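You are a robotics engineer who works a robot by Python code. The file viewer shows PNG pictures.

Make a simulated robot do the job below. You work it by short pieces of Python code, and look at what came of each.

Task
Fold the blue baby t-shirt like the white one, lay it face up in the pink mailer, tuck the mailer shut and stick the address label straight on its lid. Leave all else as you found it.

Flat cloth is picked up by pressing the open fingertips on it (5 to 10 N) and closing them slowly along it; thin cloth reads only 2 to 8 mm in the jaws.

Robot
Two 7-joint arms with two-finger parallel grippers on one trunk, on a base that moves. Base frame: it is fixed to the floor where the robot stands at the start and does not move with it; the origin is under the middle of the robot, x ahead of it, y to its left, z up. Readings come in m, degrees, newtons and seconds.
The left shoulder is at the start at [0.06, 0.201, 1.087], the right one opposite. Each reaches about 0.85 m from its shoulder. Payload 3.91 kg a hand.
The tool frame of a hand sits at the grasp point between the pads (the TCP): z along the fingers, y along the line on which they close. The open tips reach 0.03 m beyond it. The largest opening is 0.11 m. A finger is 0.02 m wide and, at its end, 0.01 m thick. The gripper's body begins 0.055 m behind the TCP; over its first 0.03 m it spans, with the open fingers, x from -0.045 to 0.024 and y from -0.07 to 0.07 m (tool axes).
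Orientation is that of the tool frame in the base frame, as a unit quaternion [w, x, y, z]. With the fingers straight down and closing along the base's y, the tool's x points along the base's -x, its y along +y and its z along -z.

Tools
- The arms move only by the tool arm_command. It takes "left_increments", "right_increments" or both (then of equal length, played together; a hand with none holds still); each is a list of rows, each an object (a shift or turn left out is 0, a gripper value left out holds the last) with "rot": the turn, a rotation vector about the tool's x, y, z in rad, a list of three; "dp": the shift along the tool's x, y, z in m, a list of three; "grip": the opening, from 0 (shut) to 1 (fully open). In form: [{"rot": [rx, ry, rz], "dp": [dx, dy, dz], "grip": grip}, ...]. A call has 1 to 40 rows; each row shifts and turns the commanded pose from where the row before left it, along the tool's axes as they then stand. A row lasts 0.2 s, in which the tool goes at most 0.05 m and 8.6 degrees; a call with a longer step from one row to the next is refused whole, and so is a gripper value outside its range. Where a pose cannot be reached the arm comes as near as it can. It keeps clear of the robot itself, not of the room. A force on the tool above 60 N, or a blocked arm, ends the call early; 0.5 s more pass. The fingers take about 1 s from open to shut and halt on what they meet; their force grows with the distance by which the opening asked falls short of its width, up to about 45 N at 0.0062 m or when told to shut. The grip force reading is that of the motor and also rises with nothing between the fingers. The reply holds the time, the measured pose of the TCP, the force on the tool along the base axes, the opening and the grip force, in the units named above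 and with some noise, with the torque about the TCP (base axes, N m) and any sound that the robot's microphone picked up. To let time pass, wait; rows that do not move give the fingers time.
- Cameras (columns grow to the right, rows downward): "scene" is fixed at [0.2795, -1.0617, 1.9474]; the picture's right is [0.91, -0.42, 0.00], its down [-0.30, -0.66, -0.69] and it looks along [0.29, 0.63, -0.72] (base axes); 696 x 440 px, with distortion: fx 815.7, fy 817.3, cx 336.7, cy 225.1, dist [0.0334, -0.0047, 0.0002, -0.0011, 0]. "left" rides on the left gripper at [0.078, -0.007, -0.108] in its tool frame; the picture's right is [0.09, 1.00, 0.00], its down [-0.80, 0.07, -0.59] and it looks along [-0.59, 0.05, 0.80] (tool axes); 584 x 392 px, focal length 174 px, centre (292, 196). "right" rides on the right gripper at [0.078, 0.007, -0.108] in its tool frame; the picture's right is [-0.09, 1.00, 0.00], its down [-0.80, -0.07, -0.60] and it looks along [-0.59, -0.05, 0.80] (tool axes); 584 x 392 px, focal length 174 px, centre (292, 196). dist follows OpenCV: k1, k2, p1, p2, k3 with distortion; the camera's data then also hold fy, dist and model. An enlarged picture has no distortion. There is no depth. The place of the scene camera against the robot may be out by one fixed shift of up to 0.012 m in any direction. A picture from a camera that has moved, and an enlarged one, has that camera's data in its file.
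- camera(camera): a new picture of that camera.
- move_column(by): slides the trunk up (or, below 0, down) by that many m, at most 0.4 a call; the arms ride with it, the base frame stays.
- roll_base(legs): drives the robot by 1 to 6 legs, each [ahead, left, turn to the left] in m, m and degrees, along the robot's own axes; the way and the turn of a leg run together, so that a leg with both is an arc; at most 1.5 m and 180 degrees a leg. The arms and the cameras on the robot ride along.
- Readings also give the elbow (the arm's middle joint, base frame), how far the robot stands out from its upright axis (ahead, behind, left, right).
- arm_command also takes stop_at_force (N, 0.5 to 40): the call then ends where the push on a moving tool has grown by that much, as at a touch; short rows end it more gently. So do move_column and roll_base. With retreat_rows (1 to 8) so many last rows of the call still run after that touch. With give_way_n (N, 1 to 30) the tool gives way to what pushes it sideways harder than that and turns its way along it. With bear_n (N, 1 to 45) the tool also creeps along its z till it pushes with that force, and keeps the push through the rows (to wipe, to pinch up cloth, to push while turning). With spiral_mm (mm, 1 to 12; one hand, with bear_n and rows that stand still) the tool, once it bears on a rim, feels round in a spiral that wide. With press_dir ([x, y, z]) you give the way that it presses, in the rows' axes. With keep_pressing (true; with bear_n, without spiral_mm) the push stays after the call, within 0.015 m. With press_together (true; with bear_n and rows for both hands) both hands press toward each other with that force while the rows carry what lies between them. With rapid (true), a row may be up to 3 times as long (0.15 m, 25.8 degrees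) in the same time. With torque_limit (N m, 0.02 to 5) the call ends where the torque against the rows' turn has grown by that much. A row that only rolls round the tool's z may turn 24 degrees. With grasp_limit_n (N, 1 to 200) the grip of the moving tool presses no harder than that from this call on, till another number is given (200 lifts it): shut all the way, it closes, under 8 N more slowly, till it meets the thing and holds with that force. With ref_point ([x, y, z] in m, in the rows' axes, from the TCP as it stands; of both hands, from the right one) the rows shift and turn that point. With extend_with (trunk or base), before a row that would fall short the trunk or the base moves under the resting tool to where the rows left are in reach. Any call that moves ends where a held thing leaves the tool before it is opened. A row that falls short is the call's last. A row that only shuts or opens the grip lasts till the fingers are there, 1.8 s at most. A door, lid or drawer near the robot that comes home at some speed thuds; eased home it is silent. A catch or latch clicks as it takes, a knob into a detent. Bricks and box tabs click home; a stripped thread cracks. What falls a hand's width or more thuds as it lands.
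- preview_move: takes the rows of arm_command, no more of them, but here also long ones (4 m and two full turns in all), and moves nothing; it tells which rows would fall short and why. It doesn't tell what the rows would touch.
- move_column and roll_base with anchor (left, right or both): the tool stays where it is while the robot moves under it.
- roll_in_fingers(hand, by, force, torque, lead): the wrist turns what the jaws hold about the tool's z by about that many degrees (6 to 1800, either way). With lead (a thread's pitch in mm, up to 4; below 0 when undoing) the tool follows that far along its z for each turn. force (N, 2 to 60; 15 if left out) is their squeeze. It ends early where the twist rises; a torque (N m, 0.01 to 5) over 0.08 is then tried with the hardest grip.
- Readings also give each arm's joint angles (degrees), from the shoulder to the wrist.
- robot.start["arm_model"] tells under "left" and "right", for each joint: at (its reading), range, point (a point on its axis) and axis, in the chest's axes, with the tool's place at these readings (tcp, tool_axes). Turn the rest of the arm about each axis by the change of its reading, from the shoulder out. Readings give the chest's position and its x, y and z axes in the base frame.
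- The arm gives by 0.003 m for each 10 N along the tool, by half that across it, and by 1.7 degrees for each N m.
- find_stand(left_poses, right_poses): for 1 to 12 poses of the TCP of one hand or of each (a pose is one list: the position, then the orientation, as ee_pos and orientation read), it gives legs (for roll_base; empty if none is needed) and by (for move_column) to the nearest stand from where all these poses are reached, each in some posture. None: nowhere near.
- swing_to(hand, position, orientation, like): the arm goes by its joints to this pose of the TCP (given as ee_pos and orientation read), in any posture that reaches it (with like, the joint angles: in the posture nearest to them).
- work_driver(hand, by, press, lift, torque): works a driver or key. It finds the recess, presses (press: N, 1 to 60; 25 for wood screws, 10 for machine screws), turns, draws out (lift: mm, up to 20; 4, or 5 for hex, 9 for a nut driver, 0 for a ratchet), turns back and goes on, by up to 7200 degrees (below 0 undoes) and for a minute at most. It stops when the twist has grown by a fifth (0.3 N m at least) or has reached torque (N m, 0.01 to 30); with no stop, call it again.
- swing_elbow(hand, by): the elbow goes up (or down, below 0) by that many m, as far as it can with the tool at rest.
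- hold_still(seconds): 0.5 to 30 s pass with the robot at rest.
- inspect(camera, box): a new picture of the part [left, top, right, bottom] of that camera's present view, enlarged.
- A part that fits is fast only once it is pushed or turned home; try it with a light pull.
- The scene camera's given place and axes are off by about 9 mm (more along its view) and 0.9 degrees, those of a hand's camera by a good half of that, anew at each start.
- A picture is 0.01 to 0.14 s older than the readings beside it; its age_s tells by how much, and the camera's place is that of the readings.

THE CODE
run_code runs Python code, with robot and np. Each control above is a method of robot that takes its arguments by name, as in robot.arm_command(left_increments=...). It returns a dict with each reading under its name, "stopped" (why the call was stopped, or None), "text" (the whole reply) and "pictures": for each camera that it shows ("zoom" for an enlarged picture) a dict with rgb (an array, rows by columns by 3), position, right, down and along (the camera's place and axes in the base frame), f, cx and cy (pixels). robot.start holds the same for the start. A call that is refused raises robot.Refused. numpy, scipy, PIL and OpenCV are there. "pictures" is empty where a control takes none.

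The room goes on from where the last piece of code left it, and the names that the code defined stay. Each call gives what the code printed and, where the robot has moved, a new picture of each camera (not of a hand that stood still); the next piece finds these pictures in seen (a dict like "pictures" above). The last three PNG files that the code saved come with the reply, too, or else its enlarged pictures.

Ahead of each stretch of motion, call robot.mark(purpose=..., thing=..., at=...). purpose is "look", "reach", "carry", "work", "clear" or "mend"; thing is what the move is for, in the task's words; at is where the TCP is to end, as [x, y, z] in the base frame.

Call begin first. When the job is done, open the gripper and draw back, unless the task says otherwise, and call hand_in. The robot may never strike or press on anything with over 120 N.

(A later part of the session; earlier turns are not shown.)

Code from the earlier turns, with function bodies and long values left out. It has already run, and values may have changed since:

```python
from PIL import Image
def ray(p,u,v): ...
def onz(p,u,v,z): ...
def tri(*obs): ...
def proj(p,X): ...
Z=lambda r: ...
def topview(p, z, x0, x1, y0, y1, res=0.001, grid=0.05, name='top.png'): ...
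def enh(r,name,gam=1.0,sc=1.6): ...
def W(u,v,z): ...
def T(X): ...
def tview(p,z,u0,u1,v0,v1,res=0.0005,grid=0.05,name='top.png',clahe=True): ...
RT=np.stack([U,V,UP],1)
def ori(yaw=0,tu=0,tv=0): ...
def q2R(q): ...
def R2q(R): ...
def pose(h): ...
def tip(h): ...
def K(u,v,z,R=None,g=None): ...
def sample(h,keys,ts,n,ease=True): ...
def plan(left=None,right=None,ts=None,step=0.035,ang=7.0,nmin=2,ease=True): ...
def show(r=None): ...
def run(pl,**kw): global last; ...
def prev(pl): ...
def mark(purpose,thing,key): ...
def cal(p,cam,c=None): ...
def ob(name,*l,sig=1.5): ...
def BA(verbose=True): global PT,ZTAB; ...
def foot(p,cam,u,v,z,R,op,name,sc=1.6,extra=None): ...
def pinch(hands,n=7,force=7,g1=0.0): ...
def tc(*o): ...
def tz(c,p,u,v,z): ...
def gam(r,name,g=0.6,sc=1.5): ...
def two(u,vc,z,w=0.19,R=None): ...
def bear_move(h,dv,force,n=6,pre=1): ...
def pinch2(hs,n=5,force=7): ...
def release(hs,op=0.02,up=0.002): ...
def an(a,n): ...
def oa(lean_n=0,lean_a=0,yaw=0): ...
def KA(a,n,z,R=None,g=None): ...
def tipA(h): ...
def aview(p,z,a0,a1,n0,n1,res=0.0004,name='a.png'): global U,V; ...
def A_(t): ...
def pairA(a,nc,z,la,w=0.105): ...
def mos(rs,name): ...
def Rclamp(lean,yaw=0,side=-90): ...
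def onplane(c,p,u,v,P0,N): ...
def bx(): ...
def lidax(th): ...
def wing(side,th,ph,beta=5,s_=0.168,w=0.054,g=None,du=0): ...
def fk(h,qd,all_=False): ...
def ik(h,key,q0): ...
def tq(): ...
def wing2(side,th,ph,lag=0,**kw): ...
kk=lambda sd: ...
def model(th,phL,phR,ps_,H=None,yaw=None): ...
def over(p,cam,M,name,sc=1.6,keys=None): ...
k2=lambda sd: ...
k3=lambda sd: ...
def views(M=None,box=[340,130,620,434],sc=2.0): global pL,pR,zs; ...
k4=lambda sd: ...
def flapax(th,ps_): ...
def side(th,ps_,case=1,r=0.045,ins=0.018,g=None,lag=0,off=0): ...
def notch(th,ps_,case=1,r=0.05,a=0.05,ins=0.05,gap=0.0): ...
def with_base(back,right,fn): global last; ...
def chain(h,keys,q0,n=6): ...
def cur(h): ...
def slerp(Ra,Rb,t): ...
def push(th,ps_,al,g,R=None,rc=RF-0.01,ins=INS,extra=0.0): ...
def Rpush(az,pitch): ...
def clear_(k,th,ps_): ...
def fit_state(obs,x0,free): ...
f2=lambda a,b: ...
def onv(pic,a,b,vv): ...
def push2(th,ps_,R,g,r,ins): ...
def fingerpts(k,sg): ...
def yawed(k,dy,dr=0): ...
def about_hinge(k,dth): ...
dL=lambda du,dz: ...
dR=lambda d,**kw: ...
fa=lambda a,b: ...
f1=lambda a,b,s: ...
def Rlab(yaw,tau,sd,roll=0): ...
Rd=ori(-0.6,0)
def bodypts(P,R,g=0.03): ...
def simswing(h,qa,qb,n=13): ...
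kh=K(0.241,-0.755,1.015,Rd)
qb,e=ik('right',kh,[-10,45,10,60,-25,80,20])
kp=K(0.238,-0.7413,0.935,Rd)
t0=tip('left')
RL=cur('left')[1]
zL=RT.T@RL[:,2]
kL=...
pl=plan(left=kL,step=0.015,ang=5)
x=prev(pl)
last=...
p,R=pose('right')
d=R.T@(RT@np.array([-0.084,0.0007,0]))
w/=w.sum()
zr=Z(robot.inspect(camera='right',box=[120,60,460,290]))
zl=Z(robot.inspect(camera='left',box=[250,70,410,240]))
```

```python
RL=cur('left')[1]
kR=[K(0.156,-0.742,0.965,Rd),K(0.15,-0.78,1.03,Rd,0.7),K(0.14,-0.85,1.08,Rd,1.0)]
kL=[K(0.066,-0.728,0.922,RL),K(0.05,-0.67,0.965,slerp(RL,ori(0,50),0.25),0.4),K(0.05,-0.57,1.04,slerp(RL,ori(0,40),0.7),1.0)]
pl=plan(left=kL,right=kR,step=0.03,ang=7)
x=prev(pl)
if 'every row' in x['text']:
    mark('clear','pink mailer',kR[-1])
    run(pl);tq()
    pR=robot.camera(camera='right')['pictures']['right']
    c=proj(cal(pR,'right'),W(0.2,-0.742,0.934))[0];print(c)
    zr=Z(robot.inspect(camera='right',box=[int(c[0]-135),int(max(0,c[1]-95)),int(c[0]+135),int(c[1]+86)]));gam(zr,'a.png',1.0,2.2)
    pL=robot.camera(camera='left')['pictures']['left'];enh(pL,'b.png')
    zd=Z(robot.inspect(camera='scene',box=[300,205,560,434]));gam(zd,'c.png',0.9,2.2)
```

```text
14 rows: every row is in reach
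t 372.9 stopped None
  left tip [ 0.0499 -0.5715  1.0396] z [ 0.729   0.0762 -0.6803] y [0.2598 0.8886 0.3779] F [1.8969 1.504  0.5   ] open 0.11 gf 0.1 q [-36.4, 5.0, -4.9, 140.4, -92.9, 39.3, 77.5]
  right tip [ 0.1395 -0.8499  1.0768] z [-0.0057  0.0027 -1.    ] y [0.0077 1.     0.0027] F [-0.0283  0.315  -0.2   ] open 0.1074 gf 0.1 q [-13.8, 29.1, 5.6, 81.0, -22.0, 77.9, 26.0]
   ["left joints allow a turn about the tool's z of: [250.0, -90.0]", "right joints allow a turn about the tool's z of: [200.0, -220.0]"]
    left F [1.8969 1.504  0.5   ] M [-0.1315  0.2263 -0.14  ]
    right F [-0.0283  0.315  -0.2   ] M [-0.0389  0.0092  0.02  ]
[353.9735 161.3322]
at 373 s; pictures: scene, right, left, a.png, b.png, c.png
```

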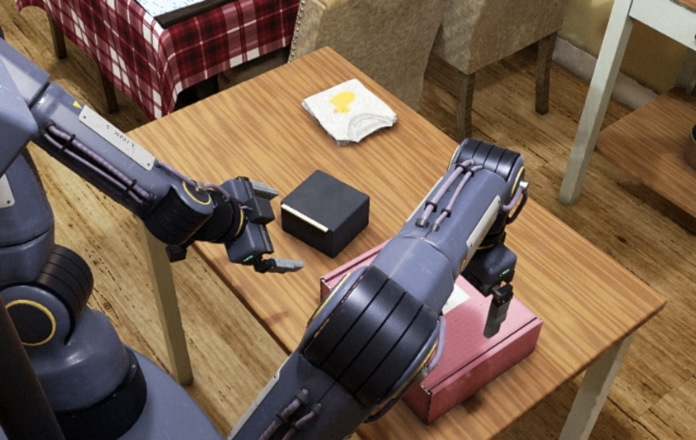

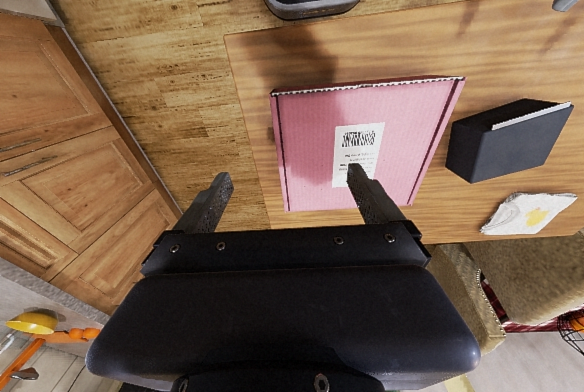

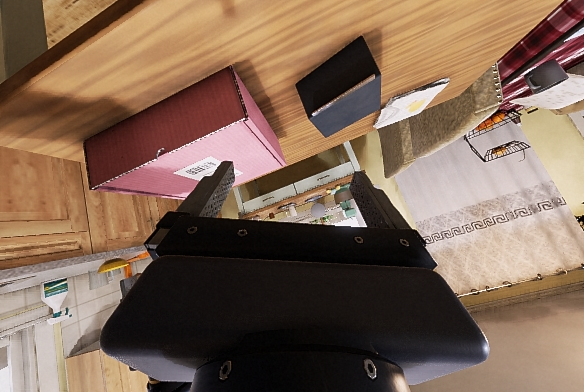

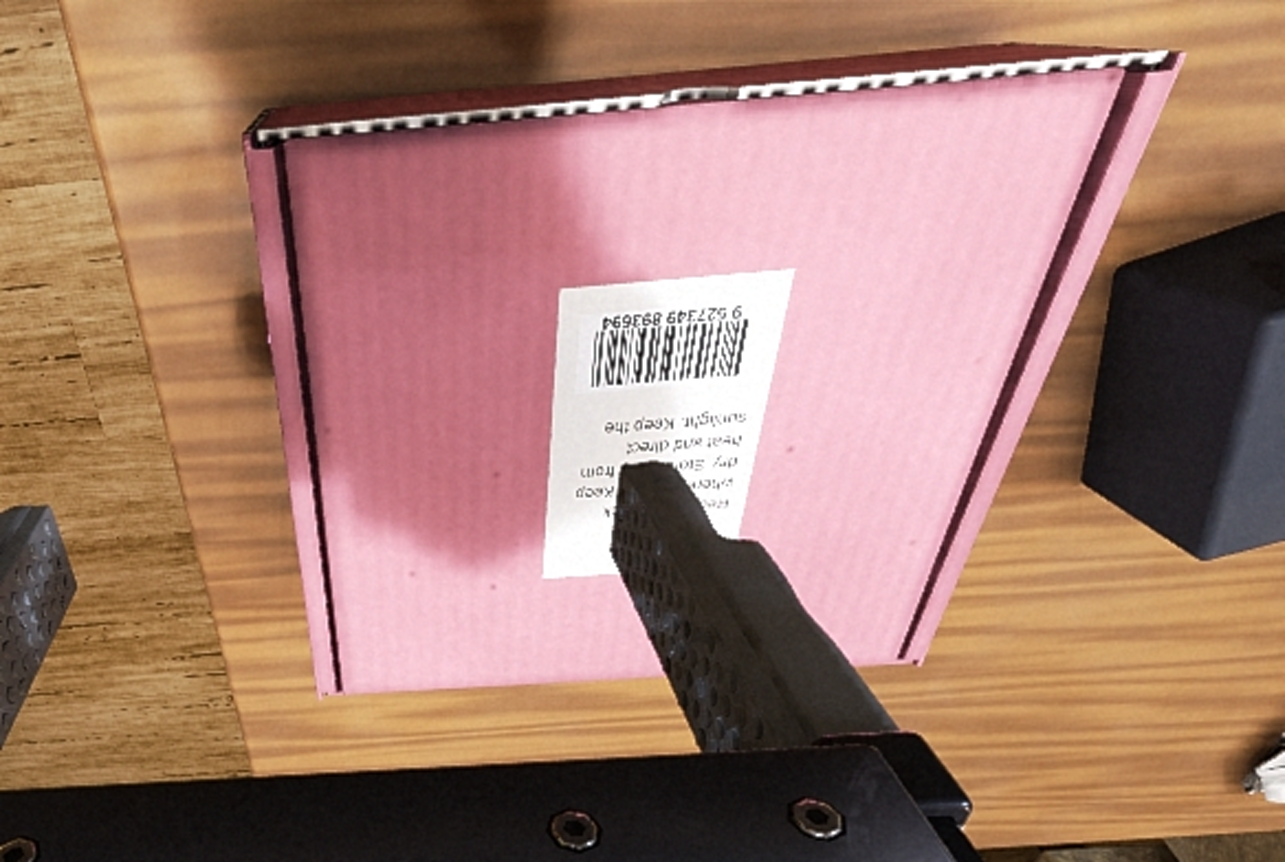

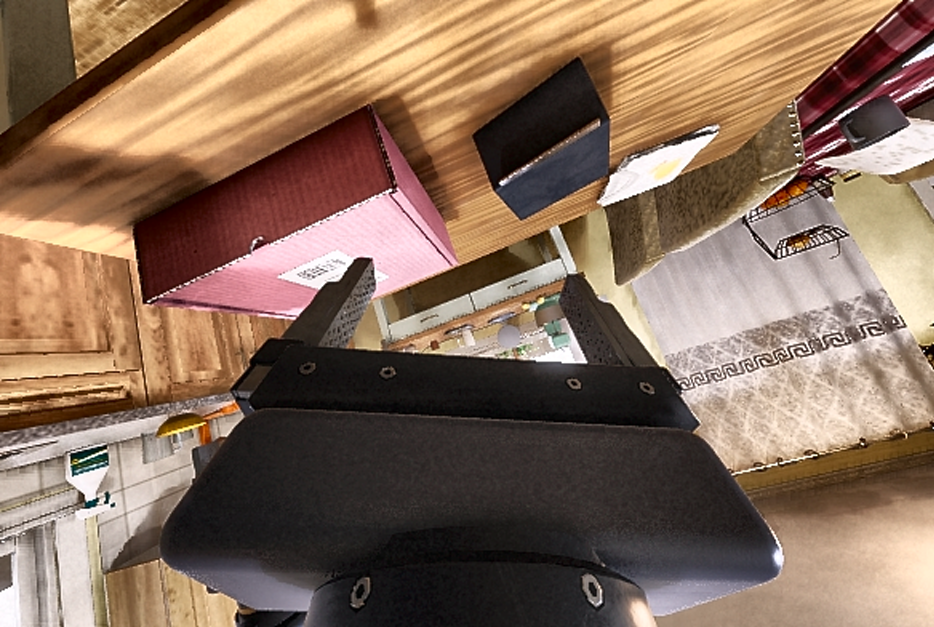

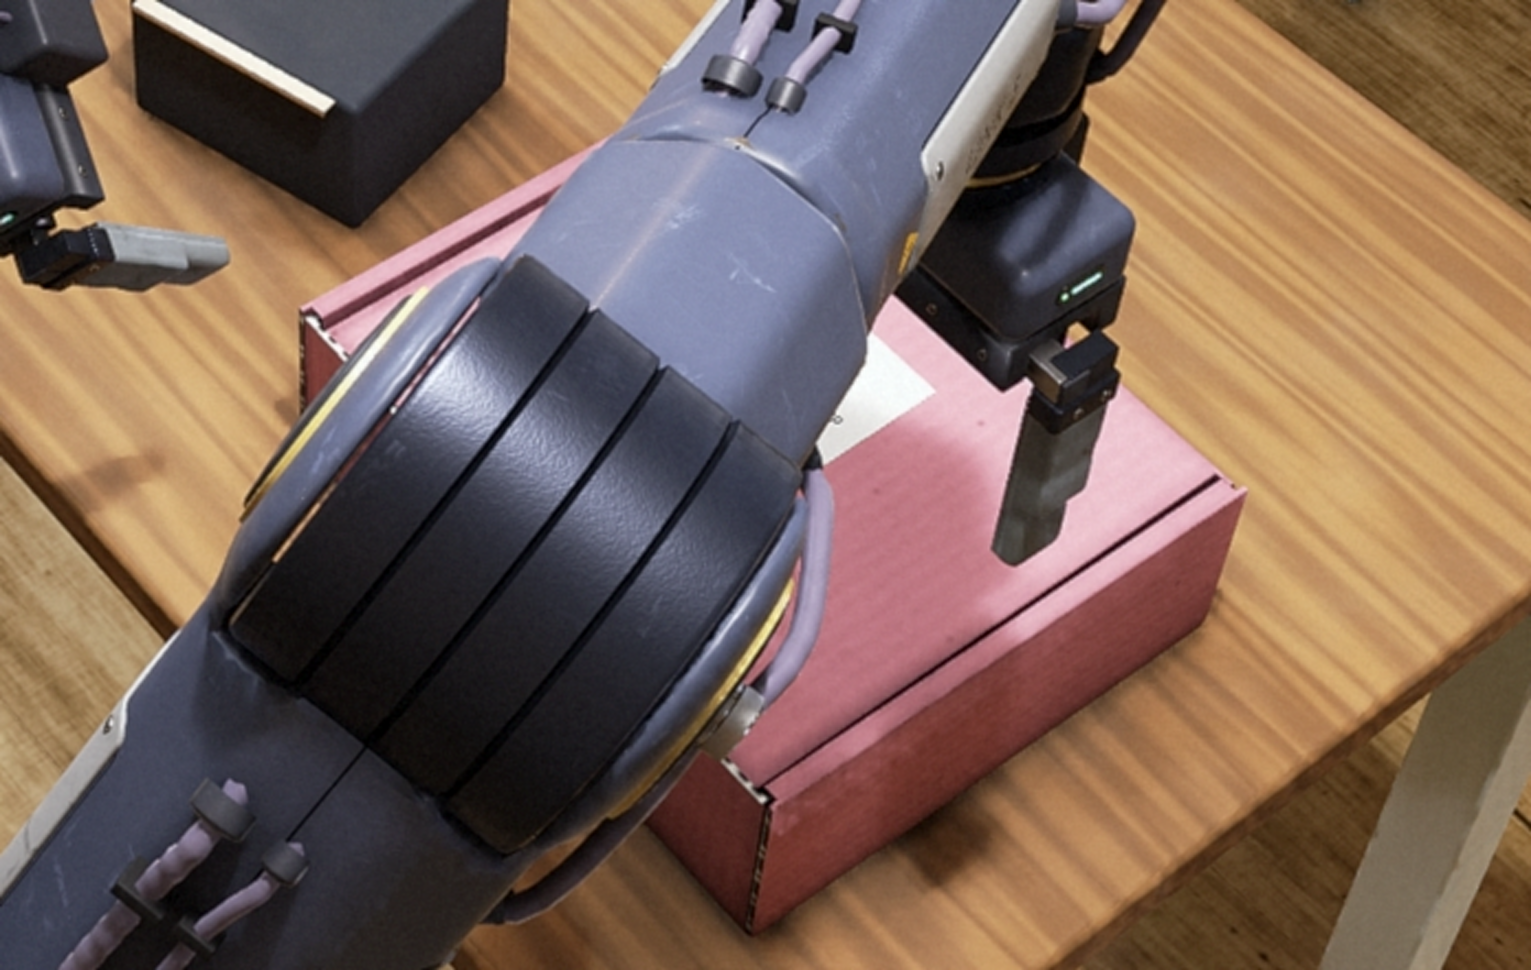

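```python
zt=lambda u:0.9322+(u-0.087)*0.015
Lc=[tz('right',zr,*fa(*x),z) for x,z in [((795,268),0.9335),((560,289),0.9335),((543,578),0.935)]]
Bc=[tz('right',zr,*fa(*x),0.9345) for x in [(1186,52),(245,135),(319,695),(922,664)]]
print(np.array(Lc));print(np.array(Bc))
ang=lambda d:np.degrees(np.arctan2(d[1],d[0]))
print('label long',ang(Lc[2]-Lc[1]),'short',ang(Lc[0]-Lc[1])-90,'| box sides',ang(Bc[3]-Bc[0]),ang(Bc[2]-Bc[1]),'front/back',ang(Bc[0]-Bc[1])-90,ang(Bc[3]-Bc[2])-90)
print('label centre',(Lc[0]+Lc[2])/2,'box centre',np.mean(Bc,0))
last=robot.hold_still(seconds=6)
zr2=Z(robot.inspect(camera='right',box=[218,66,488,247]));gam(zr2,'a.png',1.0,1.8)
zl=Z(robot.inspect(camera='left',box=[70,55,300,210]));gam(zl,'b.png',0.8,2.0)
now=robot.camera(camera='scene')['pictures']['scene']['rgb'];st=robot.start['pictures']['scene']['rgb']
Image.fromarray(np.hstack([st,now])).save('c.png')
```

```text
[[ 0.1377 -0.7021  0.9335]
 [ 0.1375 -0.7778  0.9335]
 [ 0.2513 -0.7784  0.935 ]]
[[ 0.088  -0.6057  0.9345]
 [ 0.0845 -0.874   0.9345]
 [ 0.3072 -0.8773  0.9345]
 [ 0.3125 -0.6088  0.9345]]
label long -0.28159880636466056 short -0.1286650566778036 | box sides -0.8118274213288721 -0.8332335347373683 front/back -0.758780446788009 -1.1281395987995353
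label centre [ 0.1945 -0.7402  0.9343] box centre [ 0.198  -0.7414  0.9345]
at 379 s; pictures: scene, a.png, b.png, c.png
```

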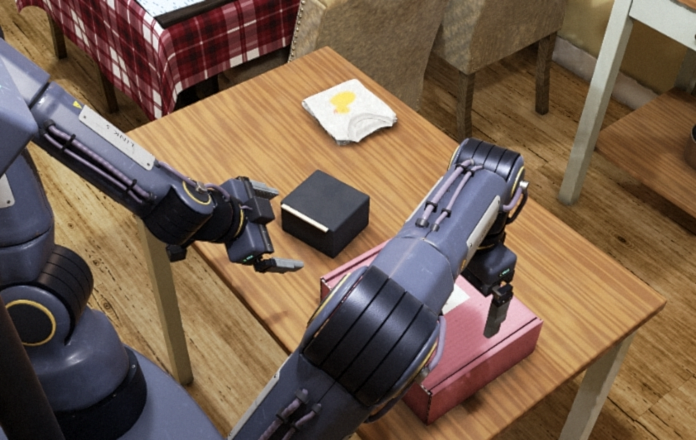

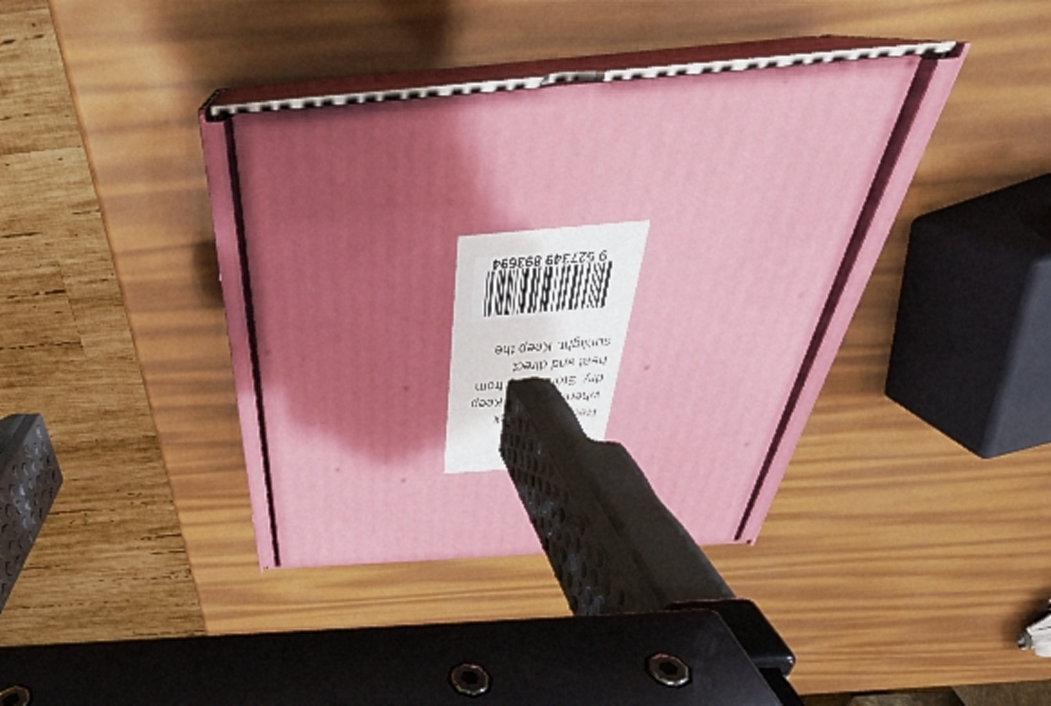

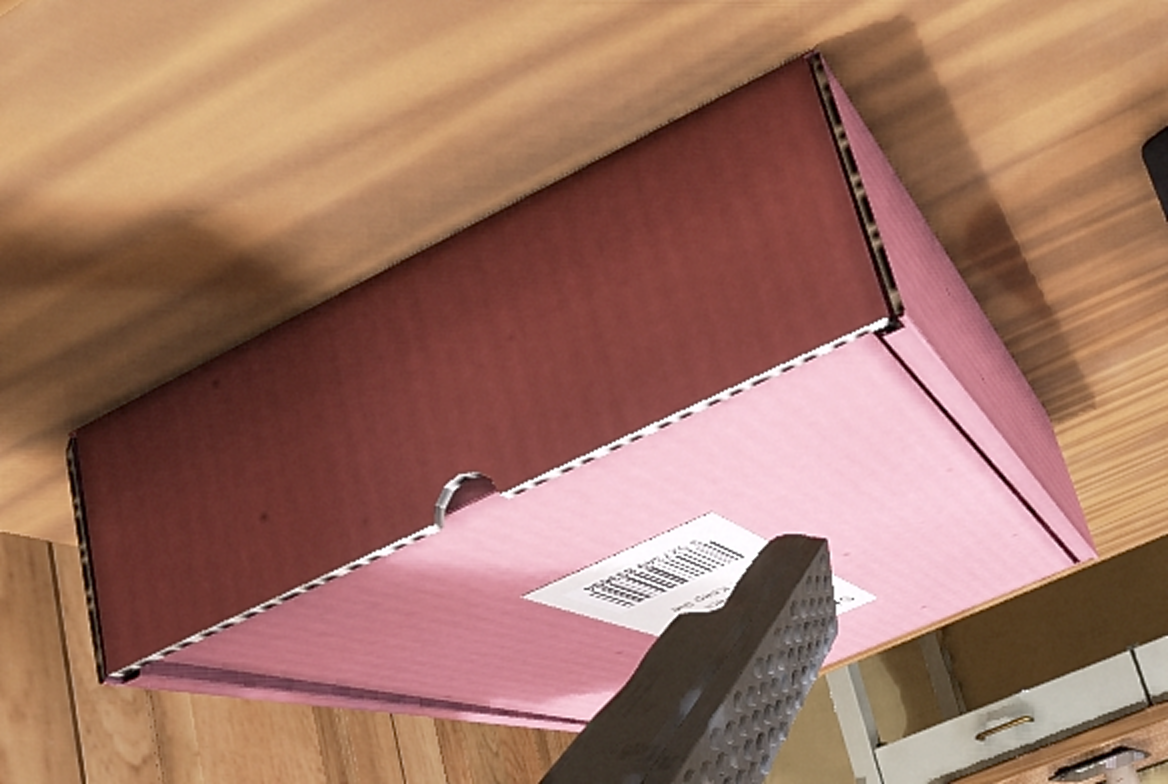

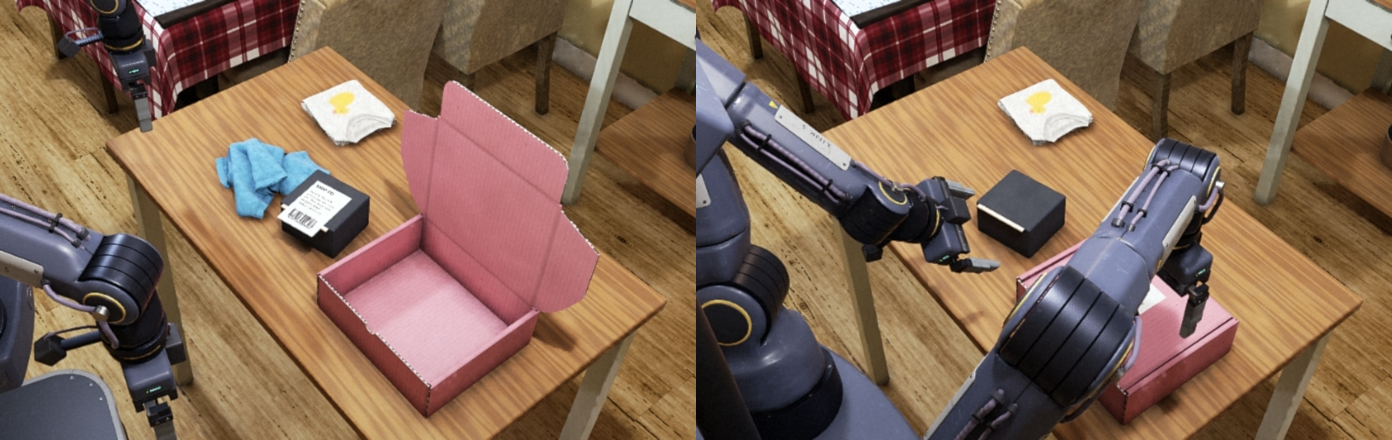

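Request:
hand_in()

```text
Handed in.
```

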